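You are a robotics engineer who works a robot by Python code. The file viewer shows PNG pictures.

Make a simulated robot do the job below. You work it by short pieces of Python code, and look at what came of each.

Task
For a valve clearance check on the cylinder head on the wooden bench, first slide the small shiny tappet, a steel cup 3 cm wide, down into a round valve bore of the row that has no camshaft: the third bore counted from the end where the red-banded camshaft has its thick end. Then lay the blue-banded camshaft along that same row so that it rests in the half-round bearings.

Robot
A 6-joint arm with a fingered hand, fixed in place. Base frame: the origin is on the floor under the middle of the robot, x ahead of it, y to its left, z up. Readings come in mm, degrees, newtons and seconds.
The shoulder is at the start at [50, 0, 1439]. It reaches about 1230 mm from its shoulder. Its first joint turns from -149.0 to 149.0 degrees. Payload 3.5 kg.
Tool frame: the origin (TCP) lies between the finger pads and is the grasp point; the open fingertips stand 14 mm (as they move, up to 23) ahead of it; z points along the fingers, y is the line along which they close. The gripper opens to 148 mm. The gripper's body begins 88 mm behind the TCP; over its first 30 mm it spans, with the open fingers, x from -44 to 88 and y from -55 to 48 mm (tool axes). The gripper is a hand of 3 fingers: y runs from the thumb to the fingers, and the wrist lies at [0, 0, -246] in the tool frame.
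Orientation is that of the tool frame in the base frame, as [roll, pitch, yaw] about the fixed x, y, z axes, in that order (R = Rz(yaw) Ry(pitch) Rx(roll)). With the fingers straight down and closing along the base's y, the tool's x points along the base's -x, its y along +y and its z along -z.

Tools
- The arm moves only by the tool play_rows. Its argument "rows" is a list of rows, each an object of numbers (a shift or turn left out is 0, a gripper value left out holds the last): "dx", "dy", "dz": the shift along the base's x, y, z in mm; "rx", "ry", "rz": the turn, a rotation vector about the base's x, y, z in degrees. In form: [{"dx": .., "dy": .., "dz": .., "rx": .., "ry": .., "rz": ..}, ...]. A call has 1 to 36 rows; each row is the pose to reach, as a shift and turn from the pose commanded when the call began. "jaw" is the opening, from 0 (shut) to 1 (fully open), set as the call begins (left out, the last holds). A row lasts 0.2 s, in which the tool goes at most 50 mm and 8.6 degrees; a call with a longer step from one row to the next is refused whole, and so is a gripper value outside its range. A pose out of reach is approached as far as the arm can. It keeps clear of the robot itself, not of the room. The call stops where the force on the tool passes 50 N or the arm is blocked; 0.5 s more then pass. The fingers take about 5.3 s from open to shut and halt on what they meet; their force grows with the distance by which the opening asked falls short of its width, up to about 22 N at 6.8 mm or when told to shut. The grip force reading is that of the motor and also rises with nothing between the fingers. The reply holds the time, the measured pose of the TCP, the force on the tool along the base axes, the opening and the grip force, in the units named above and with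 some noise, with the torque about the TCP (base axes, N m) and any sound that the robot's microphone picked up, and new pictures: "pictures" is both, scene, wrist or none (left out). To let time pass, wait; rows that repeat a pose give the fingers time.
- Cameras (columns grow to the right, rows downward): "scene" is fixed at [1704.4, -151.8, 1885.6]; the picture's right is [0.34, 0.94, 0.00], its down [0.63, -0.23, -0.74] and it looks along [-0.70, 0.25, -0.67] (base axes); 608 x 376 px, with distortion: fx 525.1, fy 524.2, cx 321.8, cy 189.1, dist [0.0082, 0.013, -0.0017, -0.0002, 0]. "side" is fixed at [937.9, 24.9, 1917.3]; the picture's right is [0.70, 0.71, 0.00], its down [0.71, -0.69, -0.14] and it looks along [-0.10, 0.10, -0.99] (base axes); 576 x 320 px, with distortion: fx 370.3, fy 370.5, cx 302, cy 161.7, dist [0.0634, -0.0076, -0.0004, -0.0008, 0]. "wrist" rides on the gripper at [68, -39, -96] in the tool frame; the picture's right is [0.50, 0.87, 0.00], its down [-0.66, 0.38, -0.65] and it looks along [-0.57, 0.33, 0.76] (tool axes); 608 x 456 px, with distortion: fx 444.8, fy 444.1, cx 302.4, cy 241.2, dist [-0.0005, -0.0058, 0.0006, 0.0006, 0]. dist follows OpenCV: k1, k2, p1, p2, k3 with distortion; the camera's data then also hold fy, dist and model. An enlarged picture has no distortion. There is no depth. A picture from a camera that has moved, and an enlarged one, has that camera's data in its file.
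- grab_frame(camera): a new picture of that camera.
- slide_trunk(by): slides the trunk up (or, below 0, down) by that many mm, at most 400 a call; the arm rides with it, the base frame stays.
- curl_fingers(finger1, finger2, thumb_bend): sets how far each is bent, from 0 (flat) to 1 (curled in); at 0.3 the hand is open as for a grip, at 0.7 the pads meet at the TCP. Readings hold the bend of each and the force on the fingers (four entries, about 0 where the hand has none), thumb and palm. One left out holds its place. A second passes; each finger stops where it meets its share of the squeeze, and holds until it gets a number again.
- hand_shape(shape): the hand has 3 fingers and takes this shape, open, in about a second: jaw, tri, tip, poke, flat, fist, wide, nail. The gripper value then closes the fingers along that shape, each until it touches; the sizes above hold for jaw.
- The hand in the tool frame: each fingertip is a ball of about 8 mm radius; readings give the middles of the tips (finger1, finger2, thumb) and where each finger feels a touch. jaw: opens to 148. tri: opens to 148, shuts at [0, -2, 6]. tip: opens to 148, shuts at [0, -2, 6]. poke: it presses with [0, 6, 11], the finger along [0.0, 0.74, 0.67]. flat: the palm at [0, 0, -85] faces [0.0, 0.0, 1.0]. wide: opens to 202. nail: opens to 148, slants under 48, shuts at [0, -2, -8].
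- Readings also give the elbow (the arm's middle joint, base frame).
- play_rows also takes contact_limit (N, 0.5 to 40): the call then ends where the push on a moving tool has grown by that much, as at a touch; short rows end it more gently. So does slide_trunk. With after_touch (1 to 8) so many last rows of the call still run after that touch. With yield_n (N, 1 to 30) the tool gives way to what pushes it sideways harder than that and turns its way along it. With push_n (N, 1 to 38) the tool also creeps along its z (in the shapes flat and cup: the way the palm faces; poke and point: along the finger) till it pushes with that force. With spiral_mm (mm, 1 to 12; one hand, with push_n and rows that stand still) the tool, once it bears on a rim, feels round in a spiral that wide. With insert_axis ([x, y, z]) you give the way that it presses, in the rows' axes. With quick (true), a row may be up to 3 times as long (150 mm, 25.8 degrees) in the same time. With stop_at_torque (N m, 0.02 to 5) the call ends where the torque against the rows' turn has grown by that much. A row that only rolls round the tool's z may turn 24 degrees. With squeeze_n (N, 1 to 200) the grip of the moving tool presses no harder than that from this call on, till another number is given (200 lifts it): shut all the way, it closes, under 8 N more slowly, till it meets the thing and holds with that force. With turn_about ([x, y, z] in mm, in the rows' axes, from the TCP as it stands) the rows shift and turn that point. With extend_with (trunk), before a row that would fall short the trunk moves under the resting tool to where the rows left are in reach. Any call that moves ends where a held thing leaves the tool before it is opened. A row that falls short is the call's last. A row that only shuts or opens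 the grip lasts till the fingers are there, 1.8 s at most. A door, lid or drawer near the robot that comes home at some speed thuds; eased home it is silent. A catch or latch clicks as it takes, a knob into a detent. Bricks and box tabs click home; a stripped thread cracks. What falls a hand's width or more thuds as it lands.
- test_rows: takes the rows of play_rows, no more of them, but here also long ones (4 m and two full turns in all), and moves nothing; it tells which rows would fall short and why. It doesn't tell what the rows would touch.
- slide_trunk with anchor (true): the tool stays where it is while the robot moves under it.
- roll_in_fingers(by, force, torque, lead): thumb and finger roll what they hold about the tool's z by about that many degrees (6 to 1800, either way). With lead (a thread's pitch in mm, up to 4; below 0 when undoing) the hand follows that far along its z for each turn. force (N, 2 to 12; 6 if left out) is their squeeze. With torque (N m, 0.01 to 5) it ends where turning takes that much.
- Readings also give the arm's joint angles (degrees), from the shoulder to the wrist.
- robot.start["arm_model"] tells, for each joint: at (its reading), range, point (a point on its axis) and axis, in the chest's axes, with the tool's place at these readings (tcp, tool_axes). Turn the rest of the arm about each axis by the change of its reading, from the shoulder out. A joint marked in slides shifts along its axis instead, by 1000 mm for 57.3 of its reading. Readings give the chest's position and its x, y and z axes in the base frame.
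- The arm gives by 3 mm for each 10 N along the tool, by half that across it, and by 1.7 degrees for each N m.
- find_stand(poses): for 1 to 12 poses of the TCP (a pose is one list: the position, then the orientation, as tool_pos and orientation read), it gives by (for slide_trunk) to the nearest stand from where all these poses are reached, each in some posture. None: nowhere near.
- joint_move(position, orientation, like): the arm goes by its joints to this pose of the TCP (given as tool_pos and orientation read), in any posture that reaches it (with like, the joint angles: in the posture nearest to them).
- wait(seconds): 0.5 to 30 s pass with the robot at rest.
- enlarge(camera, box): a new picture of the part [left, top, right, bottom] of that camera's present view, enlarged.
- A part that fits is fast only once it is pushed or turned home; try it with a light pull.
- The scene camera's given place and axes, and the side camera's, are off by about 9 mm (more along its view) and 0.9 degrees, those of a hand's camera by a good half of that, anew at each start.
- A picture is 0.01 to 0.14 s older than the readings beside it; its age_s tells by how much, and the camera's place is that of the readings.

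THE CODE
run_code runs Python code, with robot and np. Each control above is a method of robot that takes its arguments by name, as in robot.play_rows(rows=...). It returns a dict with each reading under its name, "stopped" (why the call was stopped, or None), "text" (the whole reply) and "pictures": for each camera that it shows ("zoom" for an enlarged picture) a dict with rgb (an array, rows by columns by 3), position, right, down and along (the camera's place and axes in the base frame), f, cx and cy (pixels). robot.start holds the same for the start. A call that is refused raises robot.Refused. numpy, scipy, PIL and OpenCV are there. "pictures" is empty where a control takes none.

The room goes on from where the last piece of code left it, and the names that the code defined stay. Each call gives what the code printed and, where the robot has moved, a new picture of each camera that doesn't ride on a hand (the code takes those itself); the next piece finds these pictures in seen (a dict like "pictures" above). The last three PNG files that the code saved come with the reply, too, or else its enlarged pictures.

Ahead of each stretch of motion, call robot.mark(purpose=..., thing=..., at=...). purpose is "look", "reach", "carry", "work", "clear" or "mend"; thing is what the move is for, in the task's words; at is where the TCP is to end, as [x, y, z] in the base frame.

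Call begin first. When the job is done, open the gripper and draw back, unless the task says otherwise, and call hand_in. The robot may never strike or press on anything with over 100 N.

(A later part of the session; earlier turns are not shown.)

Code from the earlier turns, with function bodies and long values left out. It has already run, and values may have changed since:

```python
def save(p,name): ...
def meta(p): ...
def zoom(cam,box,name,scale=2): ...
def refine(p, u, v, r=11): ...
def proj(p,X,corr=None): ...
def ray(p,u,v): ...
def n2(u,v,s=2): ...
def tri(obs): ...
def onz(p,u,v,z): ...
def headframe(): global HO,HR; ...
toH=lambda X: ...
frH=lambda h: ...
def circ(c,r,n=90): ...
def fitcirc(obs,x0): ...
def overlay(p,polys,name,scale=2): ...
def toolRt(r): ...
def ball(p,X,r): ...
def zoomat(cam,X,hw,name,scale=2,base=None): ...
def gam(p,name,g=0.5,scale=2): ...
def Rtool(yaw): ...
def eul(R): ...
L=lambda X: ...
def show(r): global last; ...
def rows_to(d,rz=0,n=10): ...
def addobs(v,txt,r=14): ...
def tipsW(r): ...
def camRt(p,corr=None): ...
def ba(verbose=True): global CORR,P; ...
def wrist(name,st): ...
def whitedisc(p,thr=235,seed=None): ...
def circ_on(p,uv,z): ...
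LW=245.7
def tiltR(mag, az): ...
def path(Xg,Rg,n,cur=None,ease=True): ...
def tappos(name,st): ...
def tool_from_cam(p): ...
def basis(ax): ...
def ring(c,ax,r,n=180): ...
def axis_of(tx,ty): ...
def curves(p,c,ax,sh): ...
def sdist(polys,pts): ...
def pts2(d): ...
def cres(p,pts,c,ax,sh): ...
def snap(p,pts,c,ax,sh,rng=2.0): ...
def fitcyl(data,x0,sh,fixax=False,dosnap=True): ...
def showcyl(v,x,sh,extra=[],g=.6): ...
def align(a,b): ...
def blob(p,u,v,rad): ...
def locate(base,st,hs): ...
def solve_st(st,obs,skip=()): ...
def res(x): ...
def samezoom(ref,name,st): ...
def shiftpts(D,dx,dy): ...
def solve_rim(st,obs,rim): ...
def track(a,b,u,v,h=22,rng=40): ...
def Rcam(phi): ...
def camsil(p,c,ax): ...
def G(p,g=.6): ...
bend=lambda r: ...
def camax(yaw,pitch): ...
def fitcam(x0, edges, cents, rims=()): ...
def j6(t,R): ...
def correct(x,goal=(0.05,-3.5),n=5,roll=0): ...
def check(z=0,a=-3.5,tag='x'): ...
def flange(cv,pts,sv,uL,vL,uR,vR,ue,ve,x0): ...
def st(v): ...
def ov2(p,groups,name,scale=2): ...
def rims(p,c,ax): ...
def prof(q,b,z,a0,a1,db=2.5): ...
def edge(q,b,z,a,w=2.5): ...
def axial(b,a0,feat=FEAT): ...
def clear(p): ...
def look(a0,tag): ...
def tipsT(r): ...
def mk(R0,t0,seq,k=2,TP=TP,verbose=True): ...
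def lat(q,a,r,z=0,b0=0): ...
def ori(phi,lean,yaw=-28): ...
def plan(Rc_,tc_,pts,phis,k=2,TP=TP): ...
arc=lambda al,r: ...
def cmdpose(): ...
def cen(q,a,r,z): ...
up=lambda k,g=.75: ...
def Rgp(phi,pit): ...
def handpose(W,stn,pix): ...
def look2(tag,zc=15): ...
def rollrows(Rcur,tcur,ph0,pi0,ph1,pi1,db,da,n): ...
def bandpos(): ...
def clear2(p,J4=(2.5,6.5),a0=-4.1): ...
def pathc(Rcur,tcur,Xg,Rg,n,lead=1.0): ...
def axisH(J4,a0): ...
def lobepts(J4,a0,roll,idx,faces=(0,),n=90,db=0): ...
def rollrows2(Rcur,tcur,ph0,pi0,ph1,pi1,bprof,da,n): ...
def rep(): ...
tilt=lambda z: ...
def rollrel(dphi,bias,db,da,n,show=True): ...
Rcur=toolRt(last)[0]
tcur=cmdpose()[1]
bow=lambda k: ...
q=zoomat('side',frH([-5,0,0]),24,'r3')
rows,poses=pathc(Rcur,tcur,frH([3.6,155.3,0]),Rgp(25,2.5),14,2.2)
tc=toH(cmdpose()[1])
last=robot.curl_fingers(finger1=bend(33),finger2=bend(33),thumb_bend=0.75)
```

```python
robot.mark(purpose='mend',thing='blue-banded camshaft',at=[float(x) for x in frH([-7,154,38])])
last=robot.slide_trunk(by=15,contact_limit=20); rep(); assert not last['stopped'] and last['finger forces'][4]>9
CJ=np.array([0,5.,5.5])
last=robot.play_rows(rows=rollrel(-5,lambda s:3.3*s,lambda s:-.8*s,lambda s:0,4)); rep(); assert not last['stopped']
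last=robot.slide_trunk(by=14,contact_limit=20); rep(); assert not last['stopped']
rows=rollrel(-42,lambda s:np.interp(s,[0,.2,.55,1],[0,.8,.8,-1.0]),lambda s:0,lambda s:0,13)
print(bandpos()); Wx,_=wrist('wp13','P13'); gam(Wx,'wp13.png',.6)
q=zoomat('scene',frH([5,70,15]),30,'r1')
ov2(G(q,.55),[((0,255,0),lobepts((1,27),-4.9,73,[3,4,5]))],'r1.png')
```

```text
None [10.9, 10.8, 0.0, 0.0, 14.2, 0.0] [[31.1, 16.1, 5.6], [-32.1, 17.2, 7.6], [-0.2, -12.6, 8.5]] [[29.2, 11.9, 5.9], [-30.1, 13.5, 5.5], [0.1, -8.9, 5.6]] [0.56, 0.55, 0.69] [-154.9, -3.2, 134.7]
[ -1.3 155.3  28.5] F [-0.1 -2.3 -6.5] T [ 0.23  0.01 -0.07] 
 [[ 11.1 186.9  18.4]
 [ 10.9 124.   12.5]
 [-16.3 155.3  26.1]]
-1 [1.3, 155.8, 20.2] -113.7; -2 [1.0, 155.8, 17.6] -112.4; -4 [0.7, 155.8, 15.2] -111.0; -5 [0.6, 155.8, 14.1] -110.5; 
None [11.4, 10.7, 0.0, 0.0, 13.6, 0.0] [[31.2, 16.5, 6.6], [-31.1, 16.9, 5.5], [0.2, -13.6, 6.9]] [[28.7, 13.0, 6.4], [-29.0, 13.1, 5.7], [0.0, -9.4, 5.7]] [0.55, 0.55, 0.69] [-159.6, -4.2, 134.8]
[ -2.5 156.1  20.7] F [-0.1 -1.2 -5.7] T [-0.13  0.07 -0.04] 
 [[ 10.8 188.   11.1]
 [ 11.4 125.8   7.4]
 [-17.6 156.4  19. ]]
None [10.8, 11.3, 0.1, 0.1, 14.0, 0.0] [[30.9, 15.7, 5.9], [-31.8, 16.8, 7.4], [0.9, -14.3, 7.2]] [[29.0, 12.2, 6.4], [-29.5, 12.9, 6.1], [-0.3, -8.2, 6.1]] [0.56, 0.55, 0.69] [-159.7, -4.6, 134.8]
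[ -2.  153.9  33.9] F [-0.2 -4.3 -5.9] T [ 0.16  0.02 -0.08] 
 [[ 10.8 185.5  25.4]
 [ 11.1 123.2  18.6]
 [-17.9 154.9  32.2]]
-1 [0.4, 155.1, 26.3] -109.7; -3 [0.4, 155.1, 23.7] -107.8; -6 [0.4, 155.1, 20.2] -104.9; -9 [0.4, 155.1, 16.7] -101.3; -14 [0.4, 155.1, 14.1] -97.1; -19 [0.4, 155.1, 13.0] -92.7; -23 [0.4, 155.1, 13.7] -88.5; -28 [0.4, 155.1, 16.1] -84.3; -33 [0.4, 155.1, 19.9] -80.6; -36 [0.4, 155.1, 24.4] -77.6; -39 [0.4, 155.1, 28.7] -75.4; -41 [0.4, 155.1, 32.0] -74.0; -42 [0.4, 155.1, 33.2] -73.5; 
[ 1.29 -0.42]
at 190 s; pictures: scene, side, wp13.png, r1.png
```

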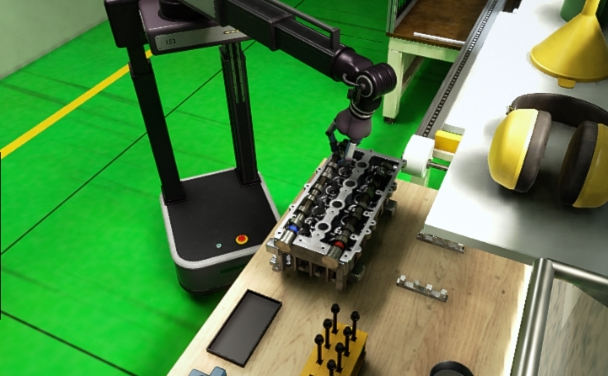

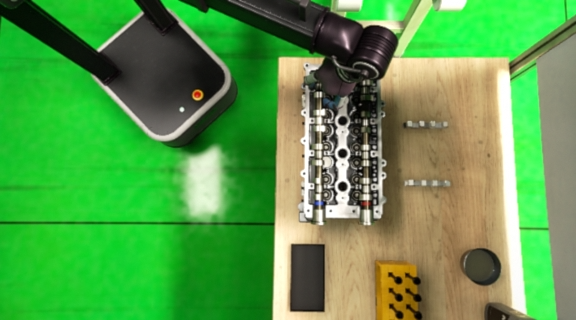

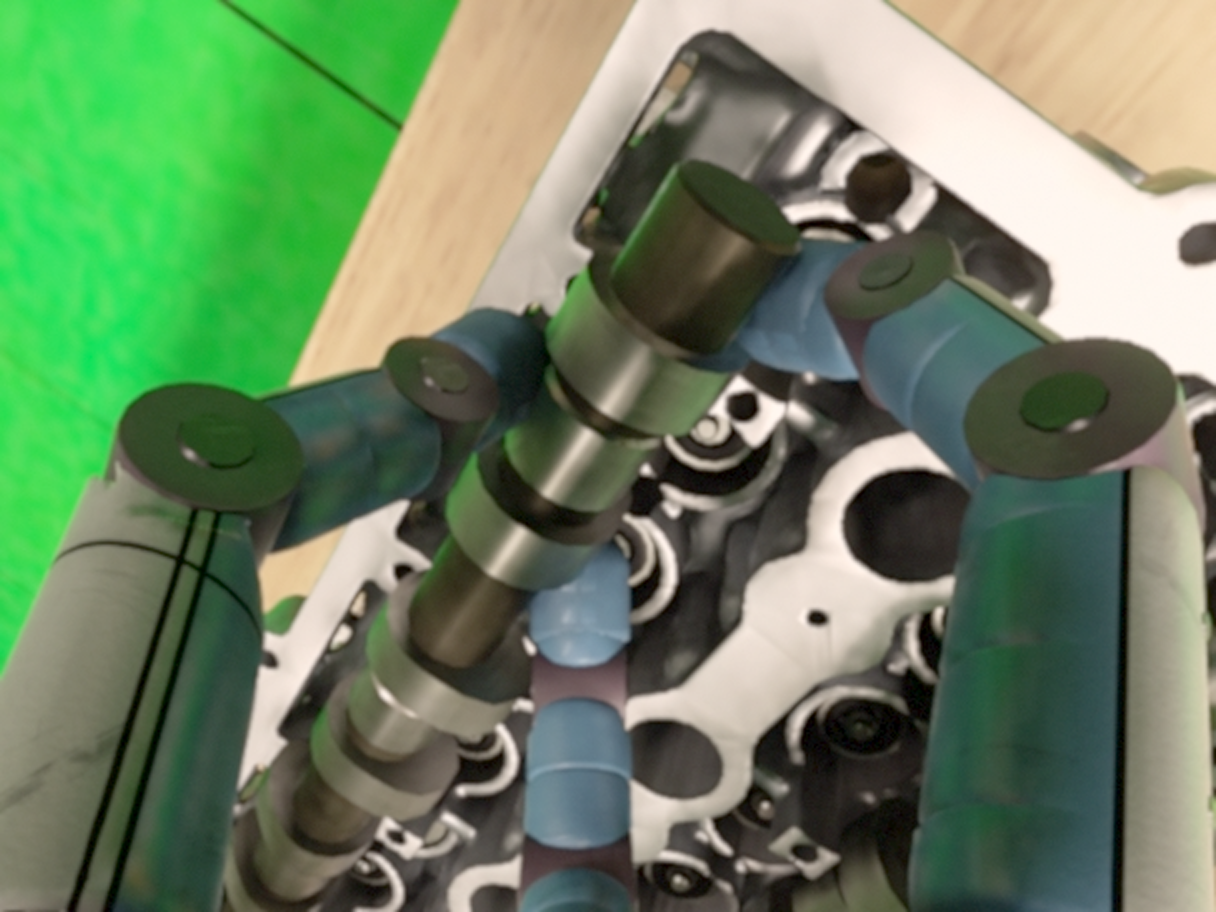

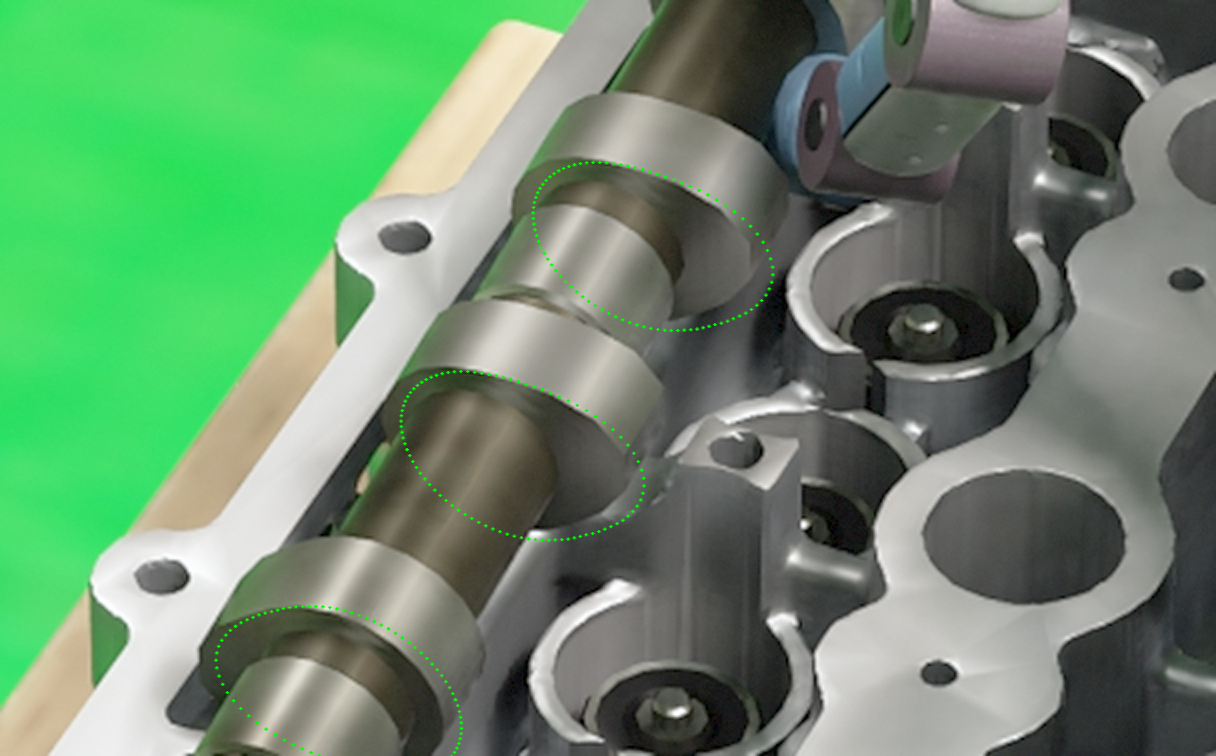

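```python
CJ=np.array([0,2.7,5.8])
robot.mark(purpose='mend',thing='blue-banded camshaft',at=[float(x) for x in frH([-5,153,25])])
last=robot.slide_trunk(by=9,contact_limit=20); rep(); assert not last['stopped']
rows=rollrel(-48,lambda s:np.interp(s,[0,.12,.55,1],[0,2.6,2.6,0.2]),lambda s:np.interp(s,[0,.3,1],[0,2.8,2.2]),lambda s:np.interp(s,[0,.6,1],[0,0,-2.8]),15)
last=robot.play_rows(rows=rows); rep(); print(bandpos()); assert not last['stopped']
zc=toH(cmdpose()[1]+toolRt(last)[0]@CJ)[2]; print('zc',zc)
last=robot.slide_trunk(by=float(-(zc-22)),contact_limit=10); rep()
print(toH(cmdpose()[1]+toolRt(last)[0]@CJ))
print(bandpos()); look2('p14',15)
```

```text
None [4.6, 8.9, 0.0, 0.1, 6.7, 0.0] [[30.3, 22.9, 6.0], [-33.3, 23.7, 6.7], [0.1, -8.3, 4.6]] [[28.0, 18.8, 5.7], [-30.2, 20.6, 5.9], [-0.3, -1.8, 4.7]] [0.54, 0.52, 0.69] [-159.7, -4.6, 134.7]
[ -2.4 152.7  42.2] F [ 0.1 -3.7 -6. ] T [0.09 0.02 0.  ] 
 [[ 17.1 183.9  31.1]
 [ 17.4 120.6  25.1]
 [-11.8 153.   40.8]]
-1 [-1.7, 155.3, 36.1] -109.9; -2 [-1.4, 155.3, 33.9] -108.5; -5 [-0.8, 155.3, 31.0] -106.3; -8 [-0.2, 155.3, 27.5] -103.1; -12 [0.6, 155.3, 24.5] -99.3; -17 [1.0, 155.3, 22.7] -95.1; -22 [0.9, 155.3, 22.5] -90.9; -26 [0.8, 155.3, 24.2] -86.8; -31 [0.7, 155.0, 27.4] -82.8; -36 [0.6, 154.3, 32.2] -79.2; -40 [0.5, 153.7, 37.8] -76.2; -43 [0.5, 153.2, 43.6] -73.7; -46 [0.4, 152.8, 48.7] -72.0; -47 [0.4, 152.6, 52.3] -70.9; -48 [0.4, 152.5, 53.6] -70.5; 
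None [9.6, 9.9, 0.0, 0.0, 15.6, 0.0] [[30.5, 17.5, 8.0], [-32.5, 19.0, 5.7], [0.2, -11.9, 7.0]] [[29.4, 12.7, 6.0], [-29.6, 15.1, 5.8], [0.0, -5.9, 5.6]] [0.56, 0.54, 0.69] [152.7, -9.1, 132.7]
[ -3.5 149.8  57.8] F [-0.3 -5.9 -6.7] T [ 0.17 -0.01 -0.01] 
 [[ 16.9 179.   63.5]
 [ 14.7 116.4  56.3]
 [-10.7 152.2  46.3]]
[ 1.26 -2.96]
zc 53.76207410042548
None [9.5, 10.7, 0.0, 0.0, 15.5, 0.0] [[31.5, 16.5, 7.7], [-30.0, 20.7, 4.5], [0.2, -11.9, 7.0]] [[30.2, 11.4, 6.4], [-28.4, 15.7, 5.0], [-0.7, -8.0, 5.1]] [0.55, 0.55, 0.69] [152.5, -8.5, 132.9]
[ -5.3 153.9  25.1] F [ 0.1  1.1 -4.4] T [-0.25  0.04 -0.13] 
 [[ 14.  184.3  30.5]
 [ 14.  122.7  26.2]
 [-12.5 156.1  13.6]]
[  0.56 153.19  22.21]
[ 1.13 -0.33]
at 198 s; pictures: scene, side, wp14.png, cp14.png, sp14.png
```

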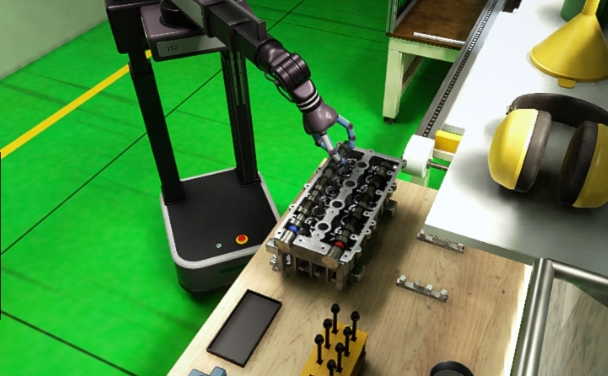

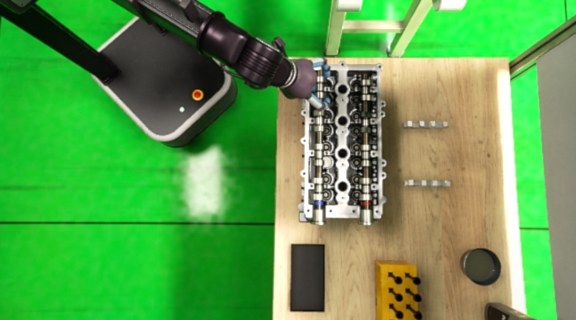

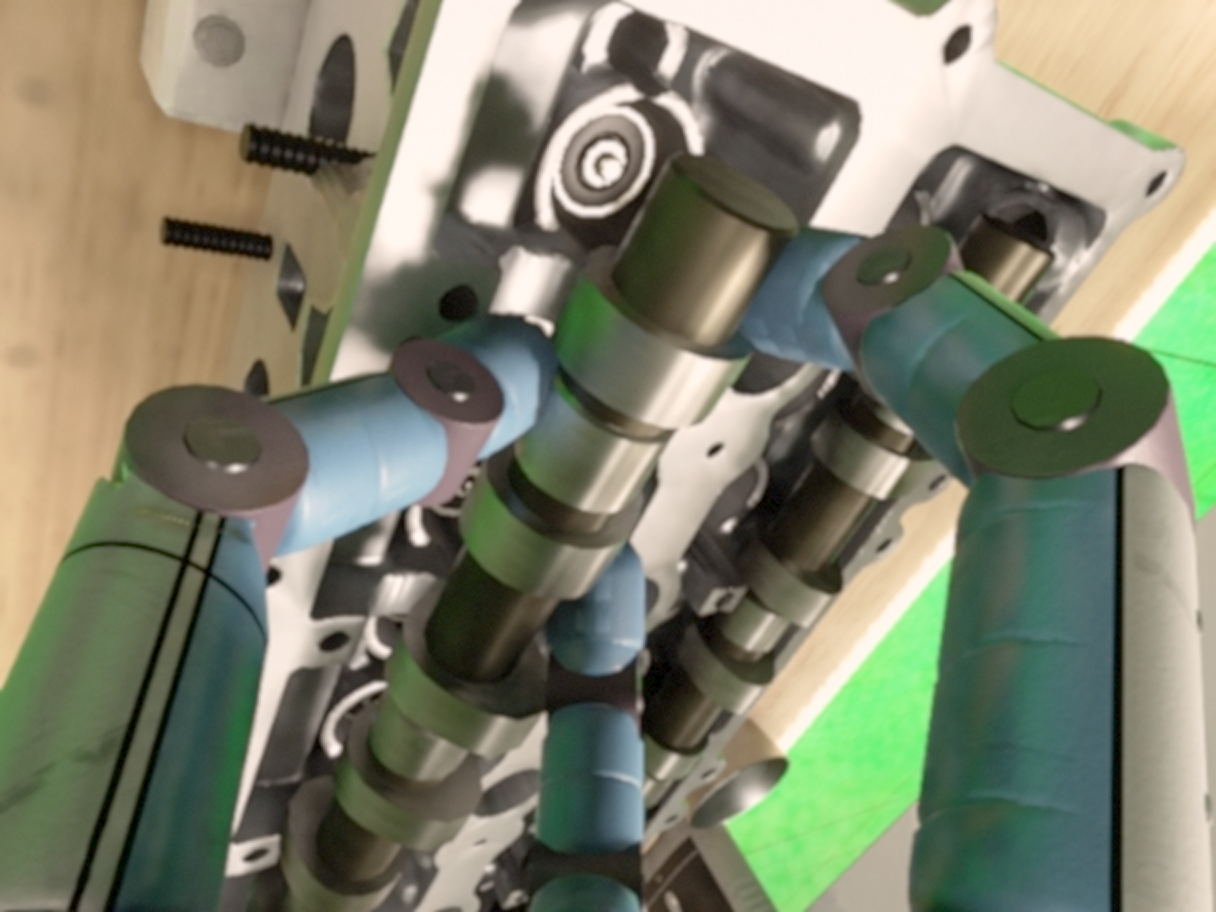

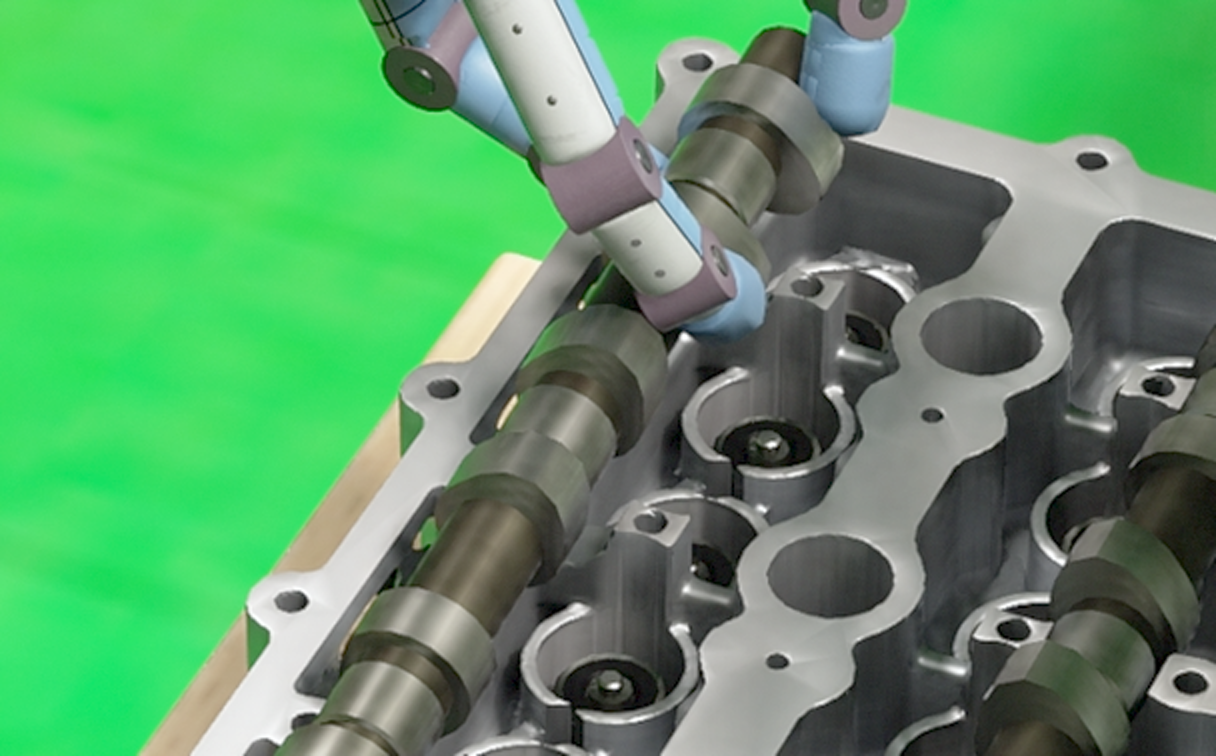

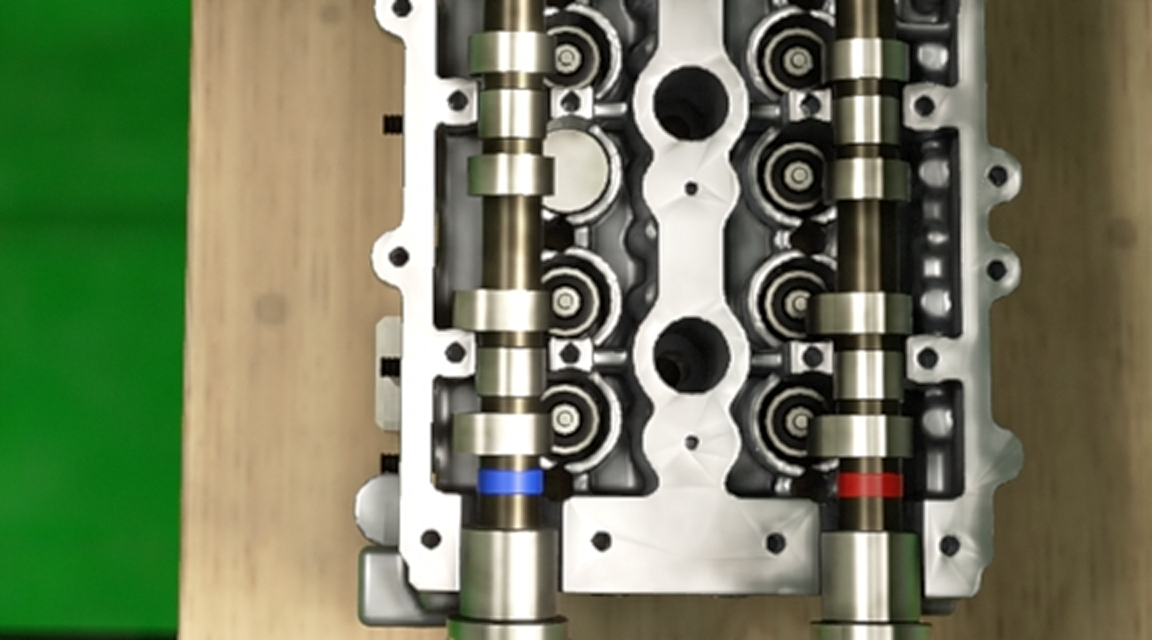

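```python
q=zoomat('scene',frH([2,50,12]),30,'r1')
ov2(G(q,.55),[((0,255,0),lobepts((1.5,22.5),-4.8,18,[3,4,5]))],'r1.png')
q=zoomat('scene',frH([111,50,0]),30,'r2')
ov2(G(q,.5),[((0,255,0),lobepts((0,-.8),-6.1,0,[3,4,5],db=111.6))],'r2.png')
q=zoomat('scene',frH([2,-65,5]),34,'r3')
ov2(G(q,.55),[((0,255,0),lobepts((1.5,22.5),-4.8,18,[0,1,2]))],'r3.png')
```

```text
at 198 s; pictures: r1.png, r2.png, r3.png
```

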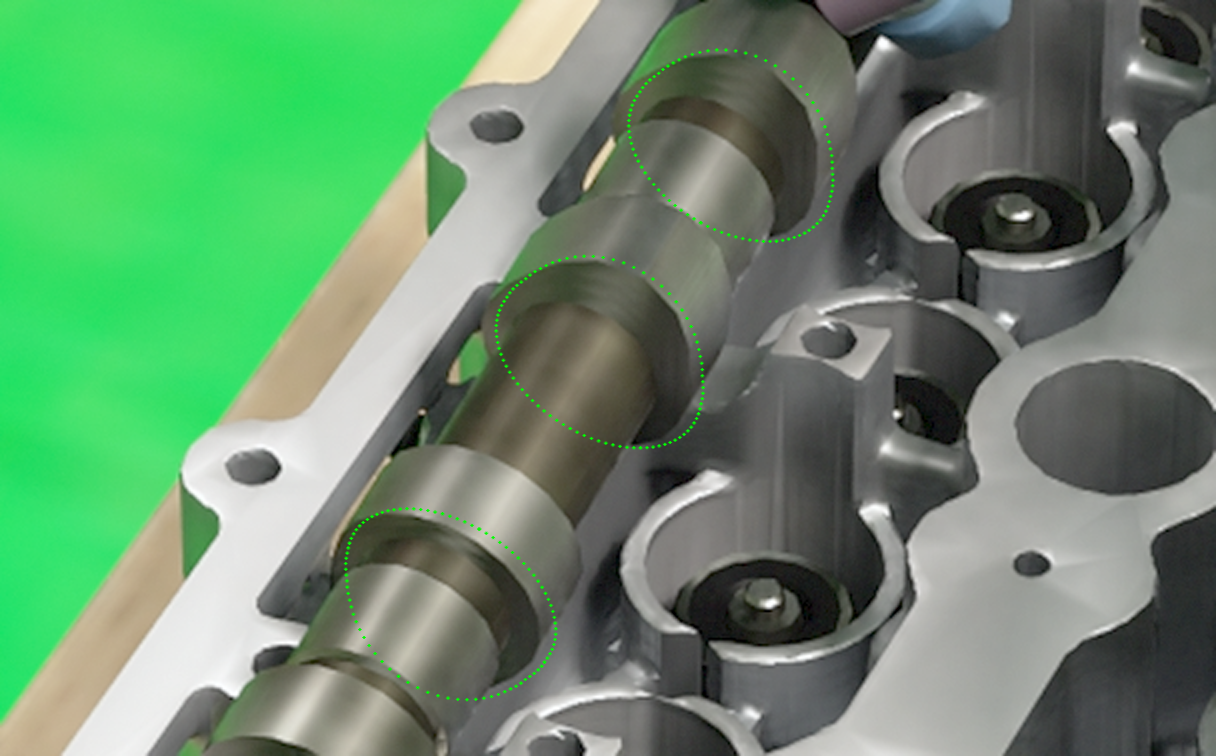

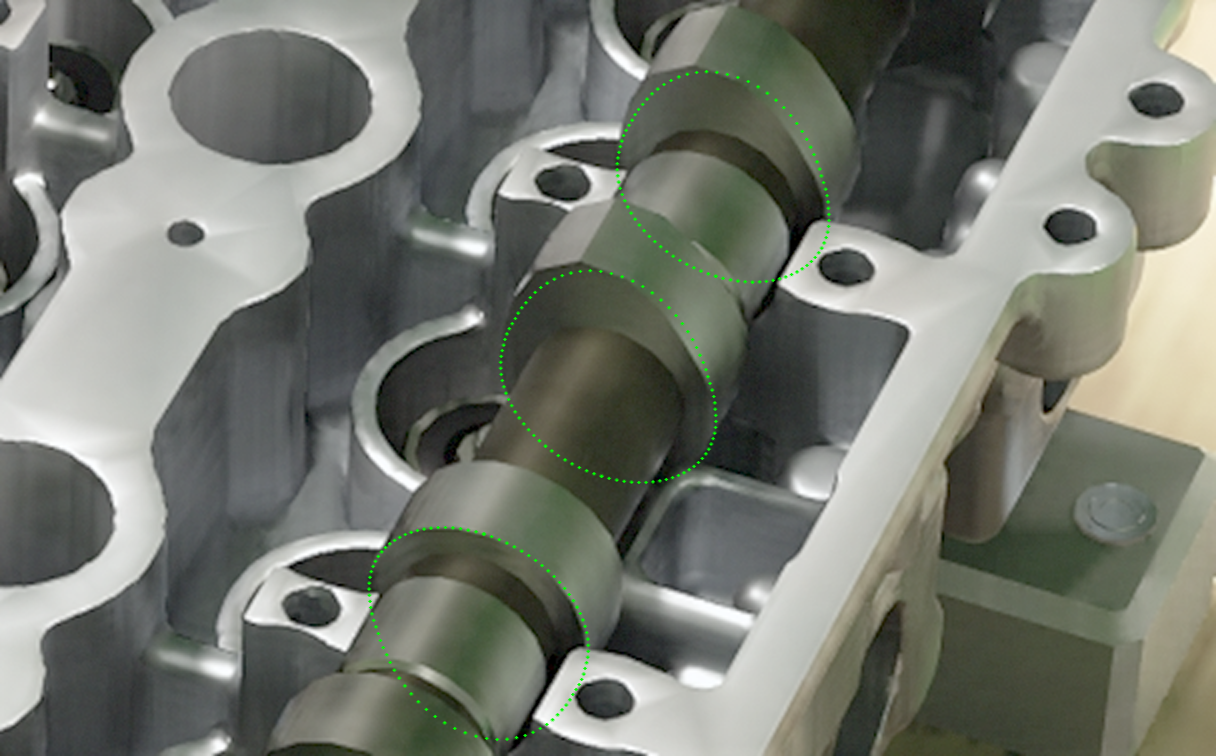

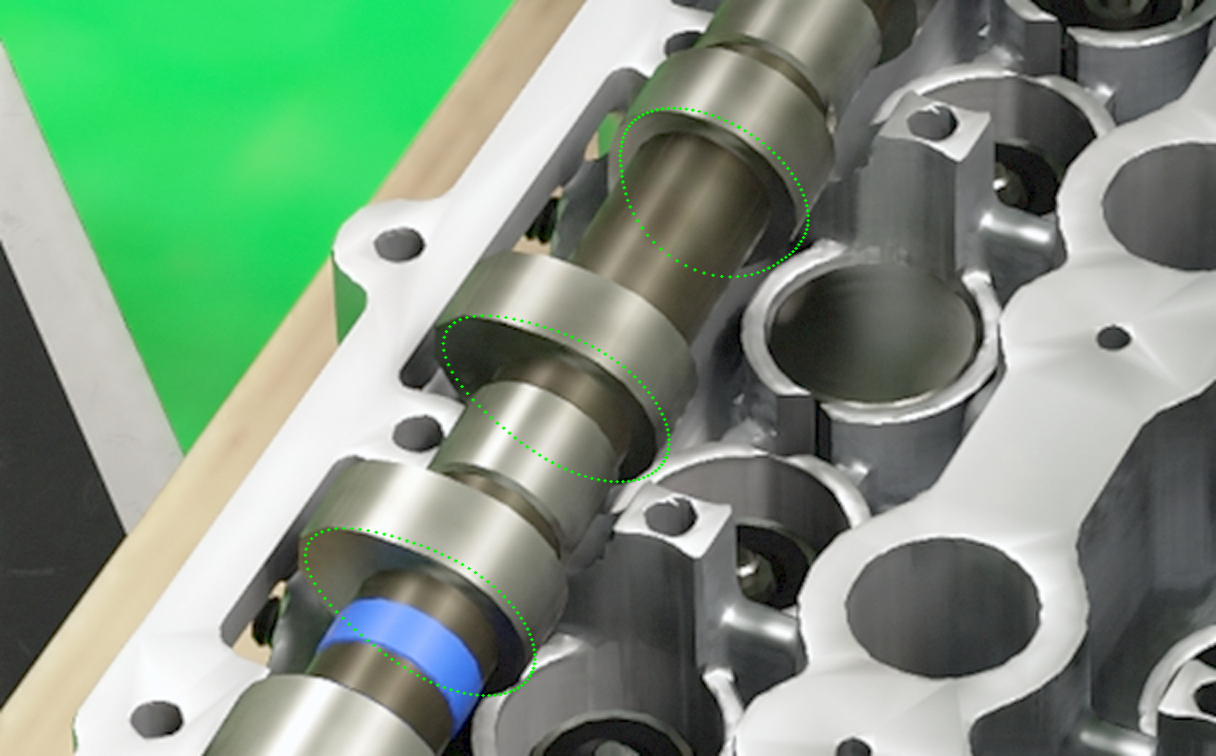

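```python
CJ=np.array([0,3.5,5.8])
robot.mark(purpose='mend',thing='blue-banded camshaft',at=[float(x) for x in frH([-6,154,24])])
rows=rollrel(-11,lambda s:-4.4*s,lambda s:.3*s,lambda s:0,6)
last=robot.play_rows(rows=rows); rep(); print(bandpos()); assert not last['stopped']
Rc=toolRt(last)[0]; tc=cmdpose()[1]; zt=toH(tc+Rc@np.array(last['fingertips'][2]))[2]; print('zt',zt,toH(tc+Rc@CJ))
last=robot.slide_trunk(by=float(-(zt-12.5)),contact_limit=10); rep()
print(toH(cmdpose()[1]+toolRt(last)[0]@CJ))
print(bandpos()); look(-4.8,'p15')
```

```text
-1 [1.3, 153.1, 24.3] -69.5; -3 [1.3, 153.1, 28.8] -68.0; -6 [1.4, 153.1, 35.2] -66.1; -8 [1.5, 153.1, 42.0] -64.3; -10 [1.5, 153.1, 47.5] -63.0; -11 [1.6, 153.1, 49.8] -62.5; 
None [9.7, 9.7, 0.0, 0.0, 15.8, 0.1] [[30.4, 16.4, 6.2], [-32.6, 17.9, 6.3], [0.9, -13.6, 6.8]] [[29.3, 11.5, 5.9], [-28.7, 15.6, 5.1], [0.2, -8.3, 5.8]] [0.55, 0.54, 0.69] [141.4, -10.0, 134.0]
[ -4.5 148.3  51.5] F [-0.1 -5.  -7.4] T [ 0.13  0.08 -0.1 ] 
 [[ 12.6 177.1  62.1]
 [ 12.9 114.9  52. ]
 [-10.8 151.7  38.1]]
[ 0.77 -2.4 ]
zt 38.85241398570406 [  2.11 152.75  49.97]
None [9.1, 10.2, 0.0, 0.0, 15.1, 0.0] [[31.4, 15.4, 6.6], [-29.9, 18.8, 4.9], [0.9, -13.6, 6.8]] [[30.0, 11.5, 7.0], [-27.5, 16.6, 5.0], [-0.1, -8.0, 5.5]] [0.55, 0.55, 0.69] [141.4, -9.6, 133.8]
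[ -6.  153.4  25.9] F [-0.4  0.8 -3.9] T [-0.18  0.08 -0.17] 
 [[ 10.7 183.3  35.5]
 [ 11.1 122.2  28.7]
 [-12.3 156.7  12.4]]
[  2.27 152.78  23.64]
[ 1.1  -0.59]
at 202 s; pictures: scene, side, wp15.png, cp15.png, sp15.png
```

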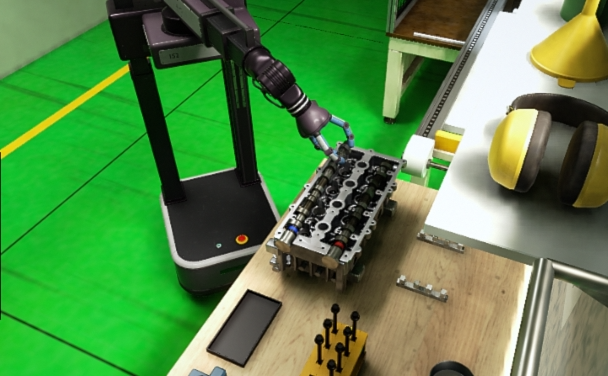

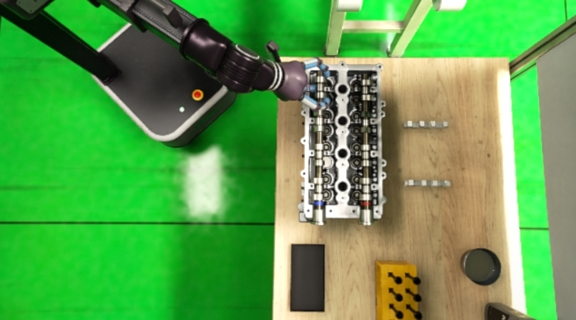

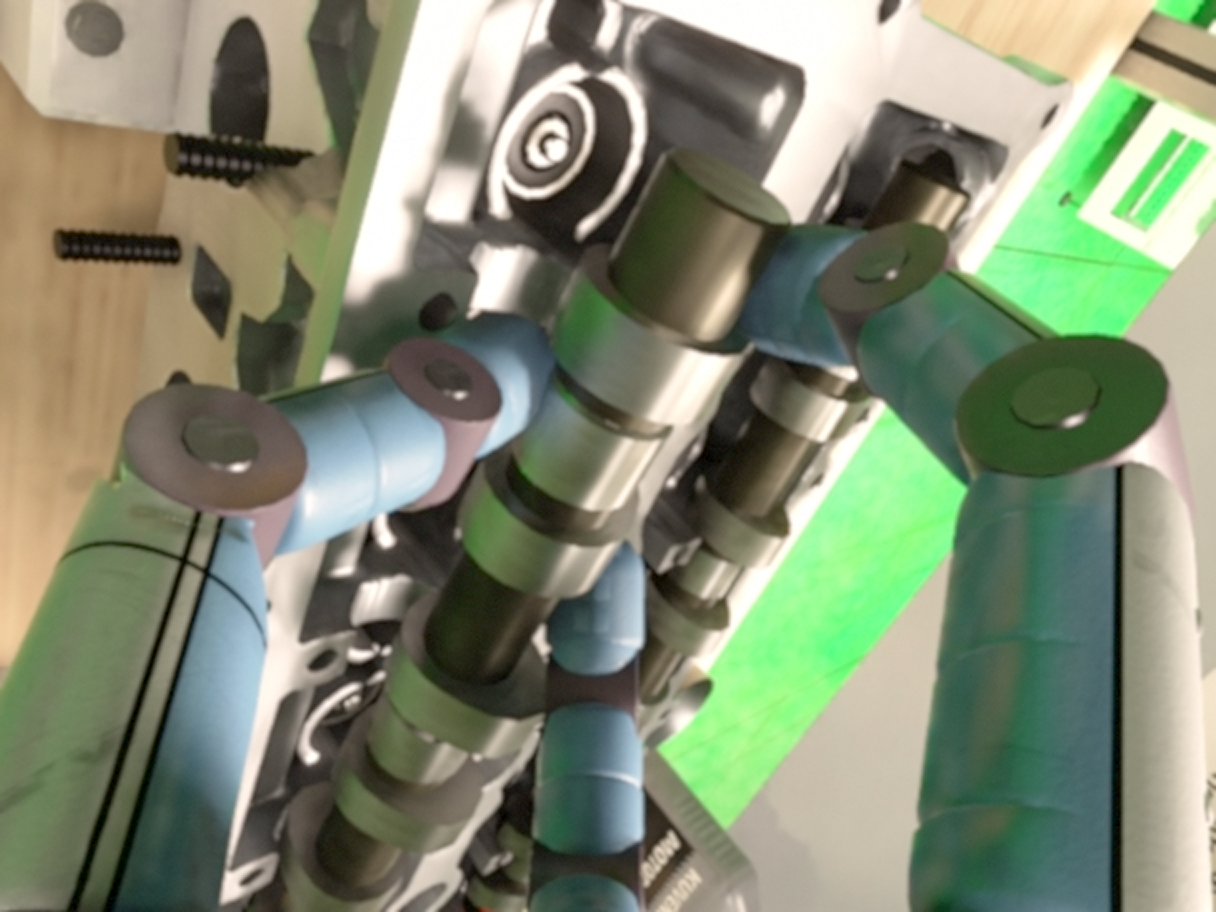

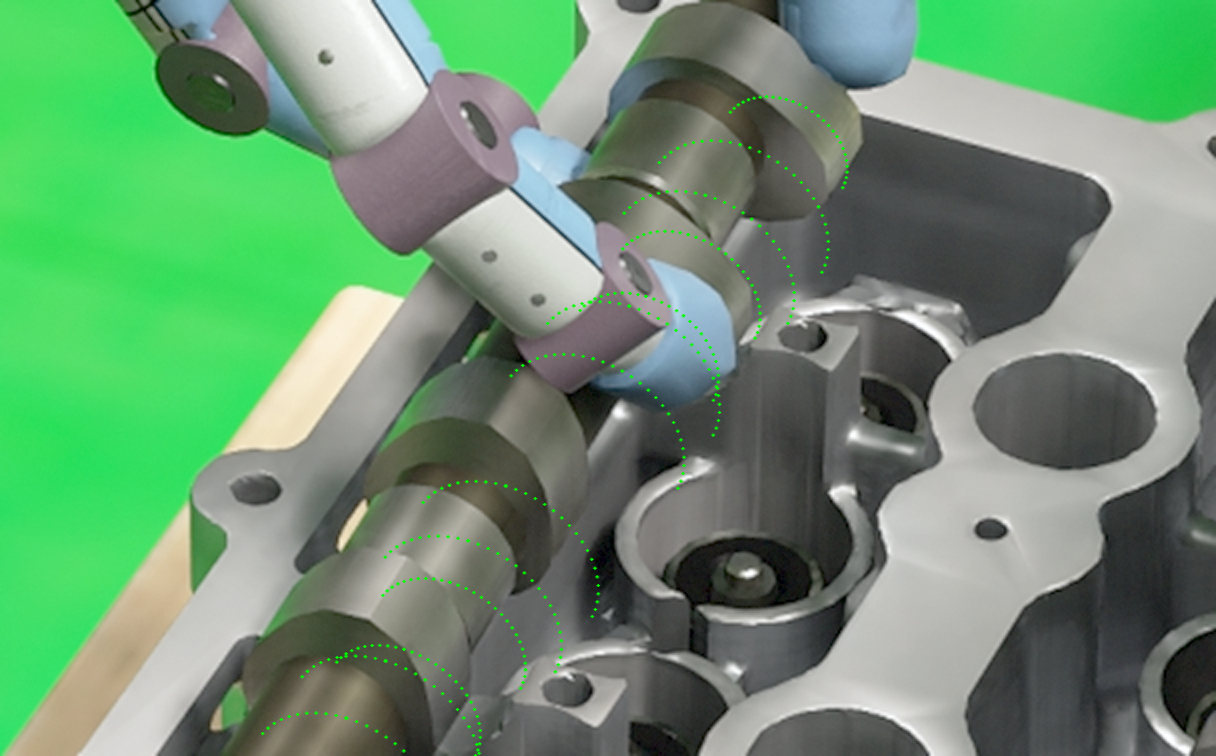

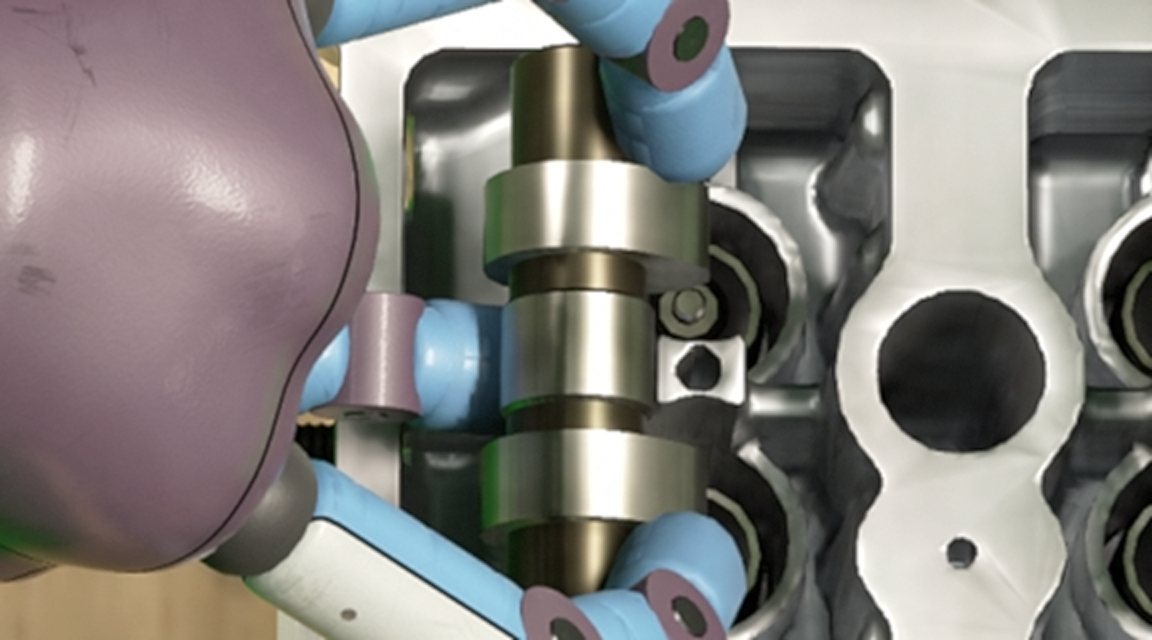

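```python
robot.mark(purpose='clear',thing='blue-banded camshaft',at=[float(x) for x in last['tool_pos']])
last=robot.curl_fingers(thumb_bend=bend(19)); rep(); print(last['text'].splitlines()[-1])
print(bandpos()); look(-4.9,'p16')
```

```text
None [0.0, 8.2, 0.0, 0.0, 24.2, 0.0] [[28.6, 16.4, 5.9], [-28.1, 14.7, 4.9], [0.0, -19.9, 5.4]] [None, [-26.7, 11.3, 5.2], [-1.6, -19.0, 11.6]] [0.56, 0.57, 0.63] [141.9, -9.7, 134.1]
[ -6.7 152.7  24.8] F [ 0.  -1.5  4.6] T [-0.    0.23  0.13] 
 [[ 10.2 179.7  35. ]
 [  7.5 123.9  25.2]
 [-19.  155.6   8.5]]
chest axes: [[1.0, -0.0004, 0.001], [0.0004, 1.0, 0.0006], [-0.001, -0.0006, 1.0]]
[ 2.02 -0.17]
at 203 s; pictures: scene, side, wp16.png, cp16.png, sp16.png
```

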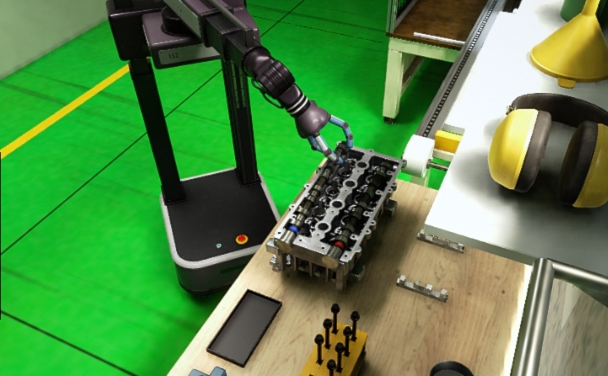

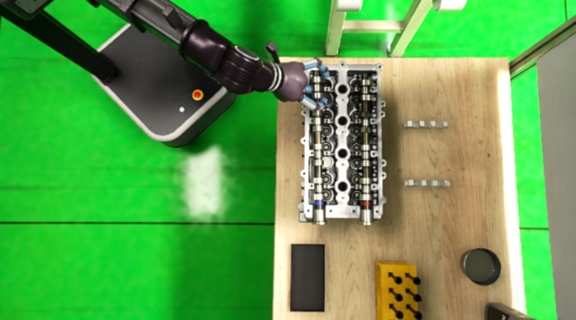

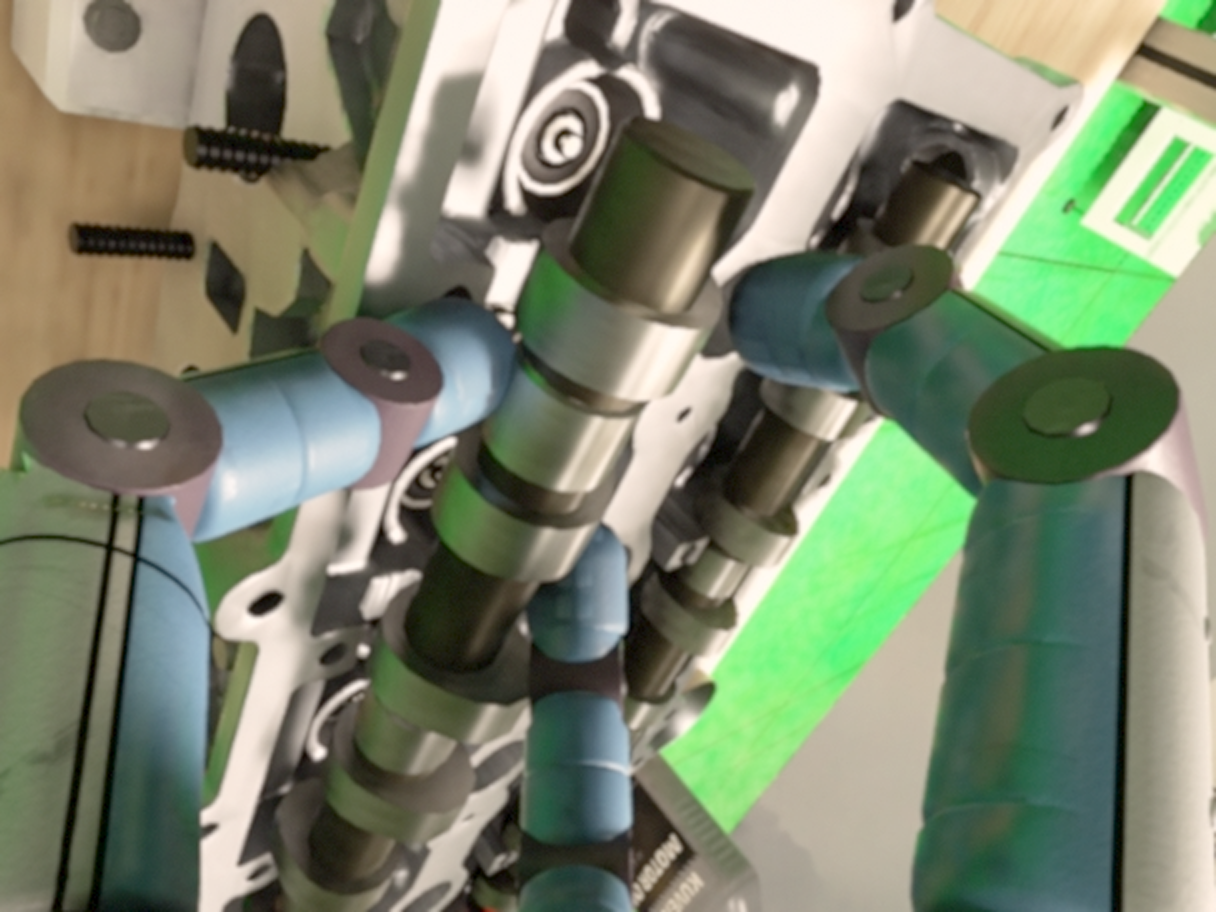

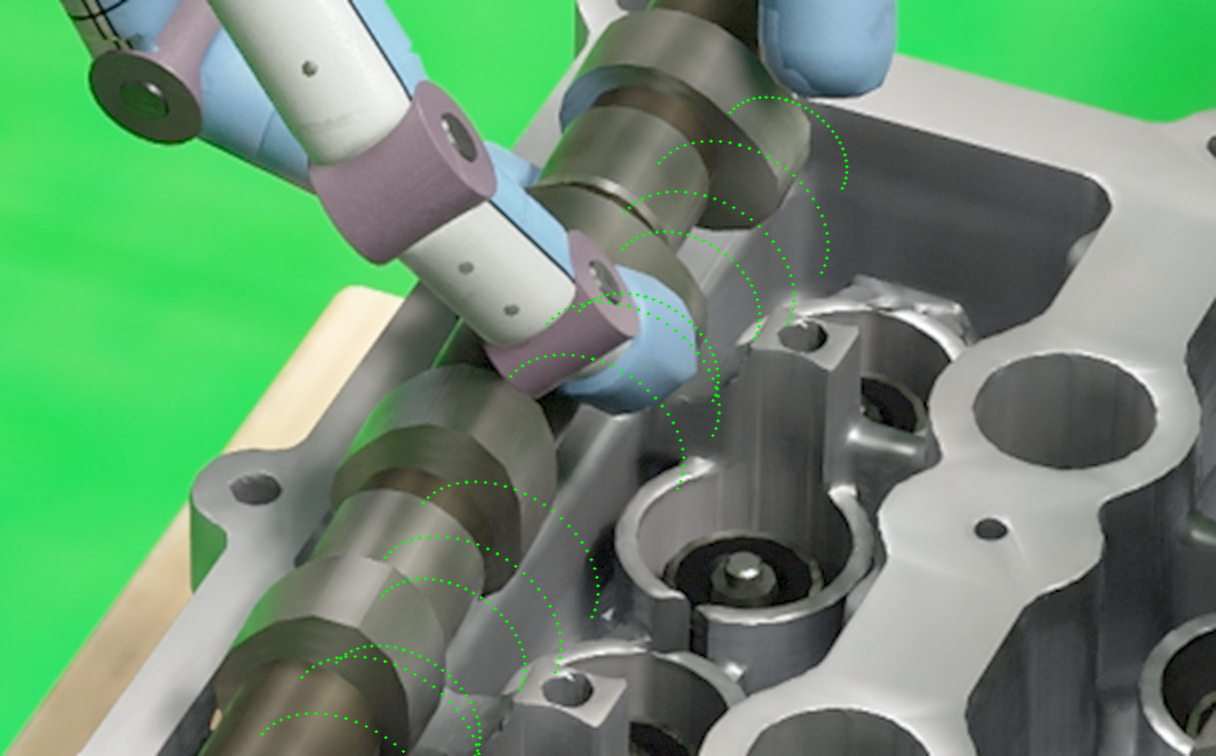

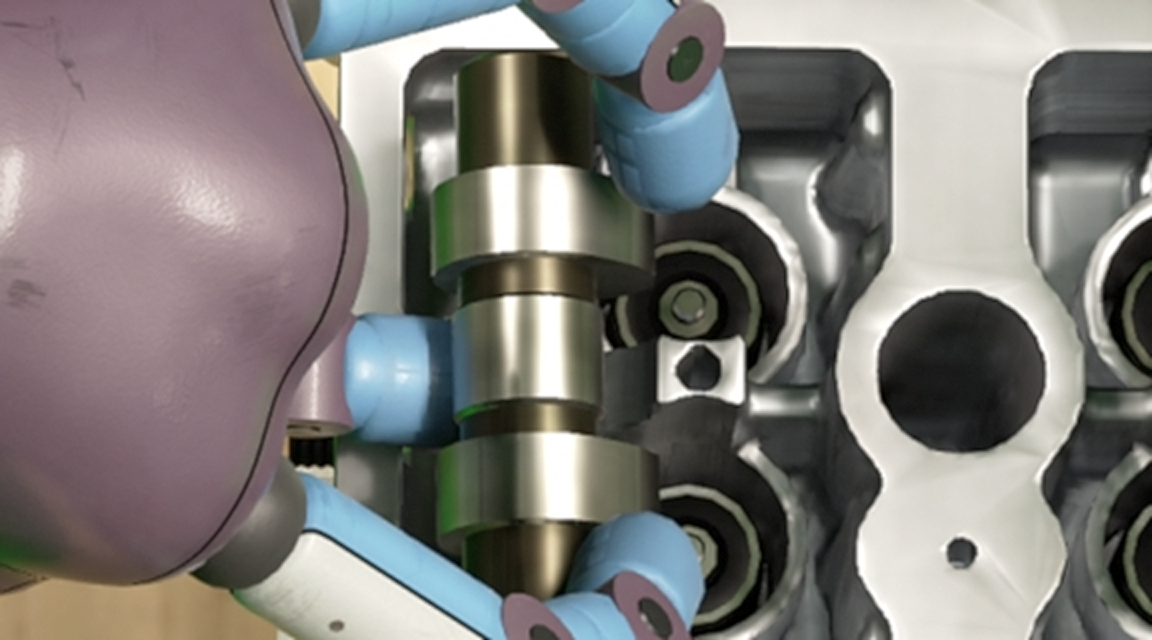

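```python
CJ=np.array([0,-3.5,5.8])
rows=rollrel(-0.9,lambda s:-.4*s,lambda s:3.5*s,lambda s:.5*s,3)
robot.mark(purpose='carry',thing='blue-banded camshaft',at=[float(x) for x in frH([-3,153.5,27])])
last=robot.play_rows(rows=rows); rep(); print(bandpos())
robot.mark(purpose='clear',thing='blue-banded camshaft',at=[float(x) for x in last['tool_pos']])
last=robot.curl_fingers(finger1=bend(43),finger2=bend(43)); rep(); print(last['text'].splitlines()[-1])
print(bandpos()); look(-4.9,'p17')
```

```text
0 [-2.4, 153.8, 20.3] -63.0; -1 [-0.8, 154.0, 21.5] -62.7; -1 [0.1, 154.1, 22.1] -62.5; 
None [0.1, 6.6, 0.1, 0.0, 28.2, 0.0] [[28.6, 16.4, 5.9], [-28.8, 14.1, 5.0], [0.6, -21.1, 5.5]] [None, [-27.6, 10.4, 5.5], [-2.0, -21.2, 13.1]] [0.56, 0.57, 0.63] [140.9, -9.6, 133.9]
[ -6.8 151.5  26.6] F [-7.8 -3.8 14. ] T [0.02 0.42 0.15] 
 [[ 10.2 178.4  37.1]
 [  6.8 122.   26.7]
 [-19.6 155.2   9.4]]
[ 2.02 -0.16]
None [0.1, 0.0, 0.0, 0.1, 16.2, 0.0] [[37.9, 21.2, 5.7], [-38.6, 19.1, 4.5], [0.6, -21.1, 5.5]] [None, None, [-2.7, -22.4, 14.1]] [0.51, 0.51, 0.62] [141.0, -9.3, 134.0]
[ -6.4 151.7  26.3] F [-9.7 -3.5  8.9] T [-0.08  0.35  0.04] 
 [[ 14.2 187.3  41.2]
 [ 10.6 111.9  28.5]
 [-19.3 155.3   9.1]]
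chest axes: [[1.0, -0.0001, 0.0009], [0.0001, 1.0, 0.001], [-0.0009, -0.001, 1.0]]
[1.49 0.29]
at 205 s; pictures: scene, side, wp17.png, cp17.png, sp17.png
```

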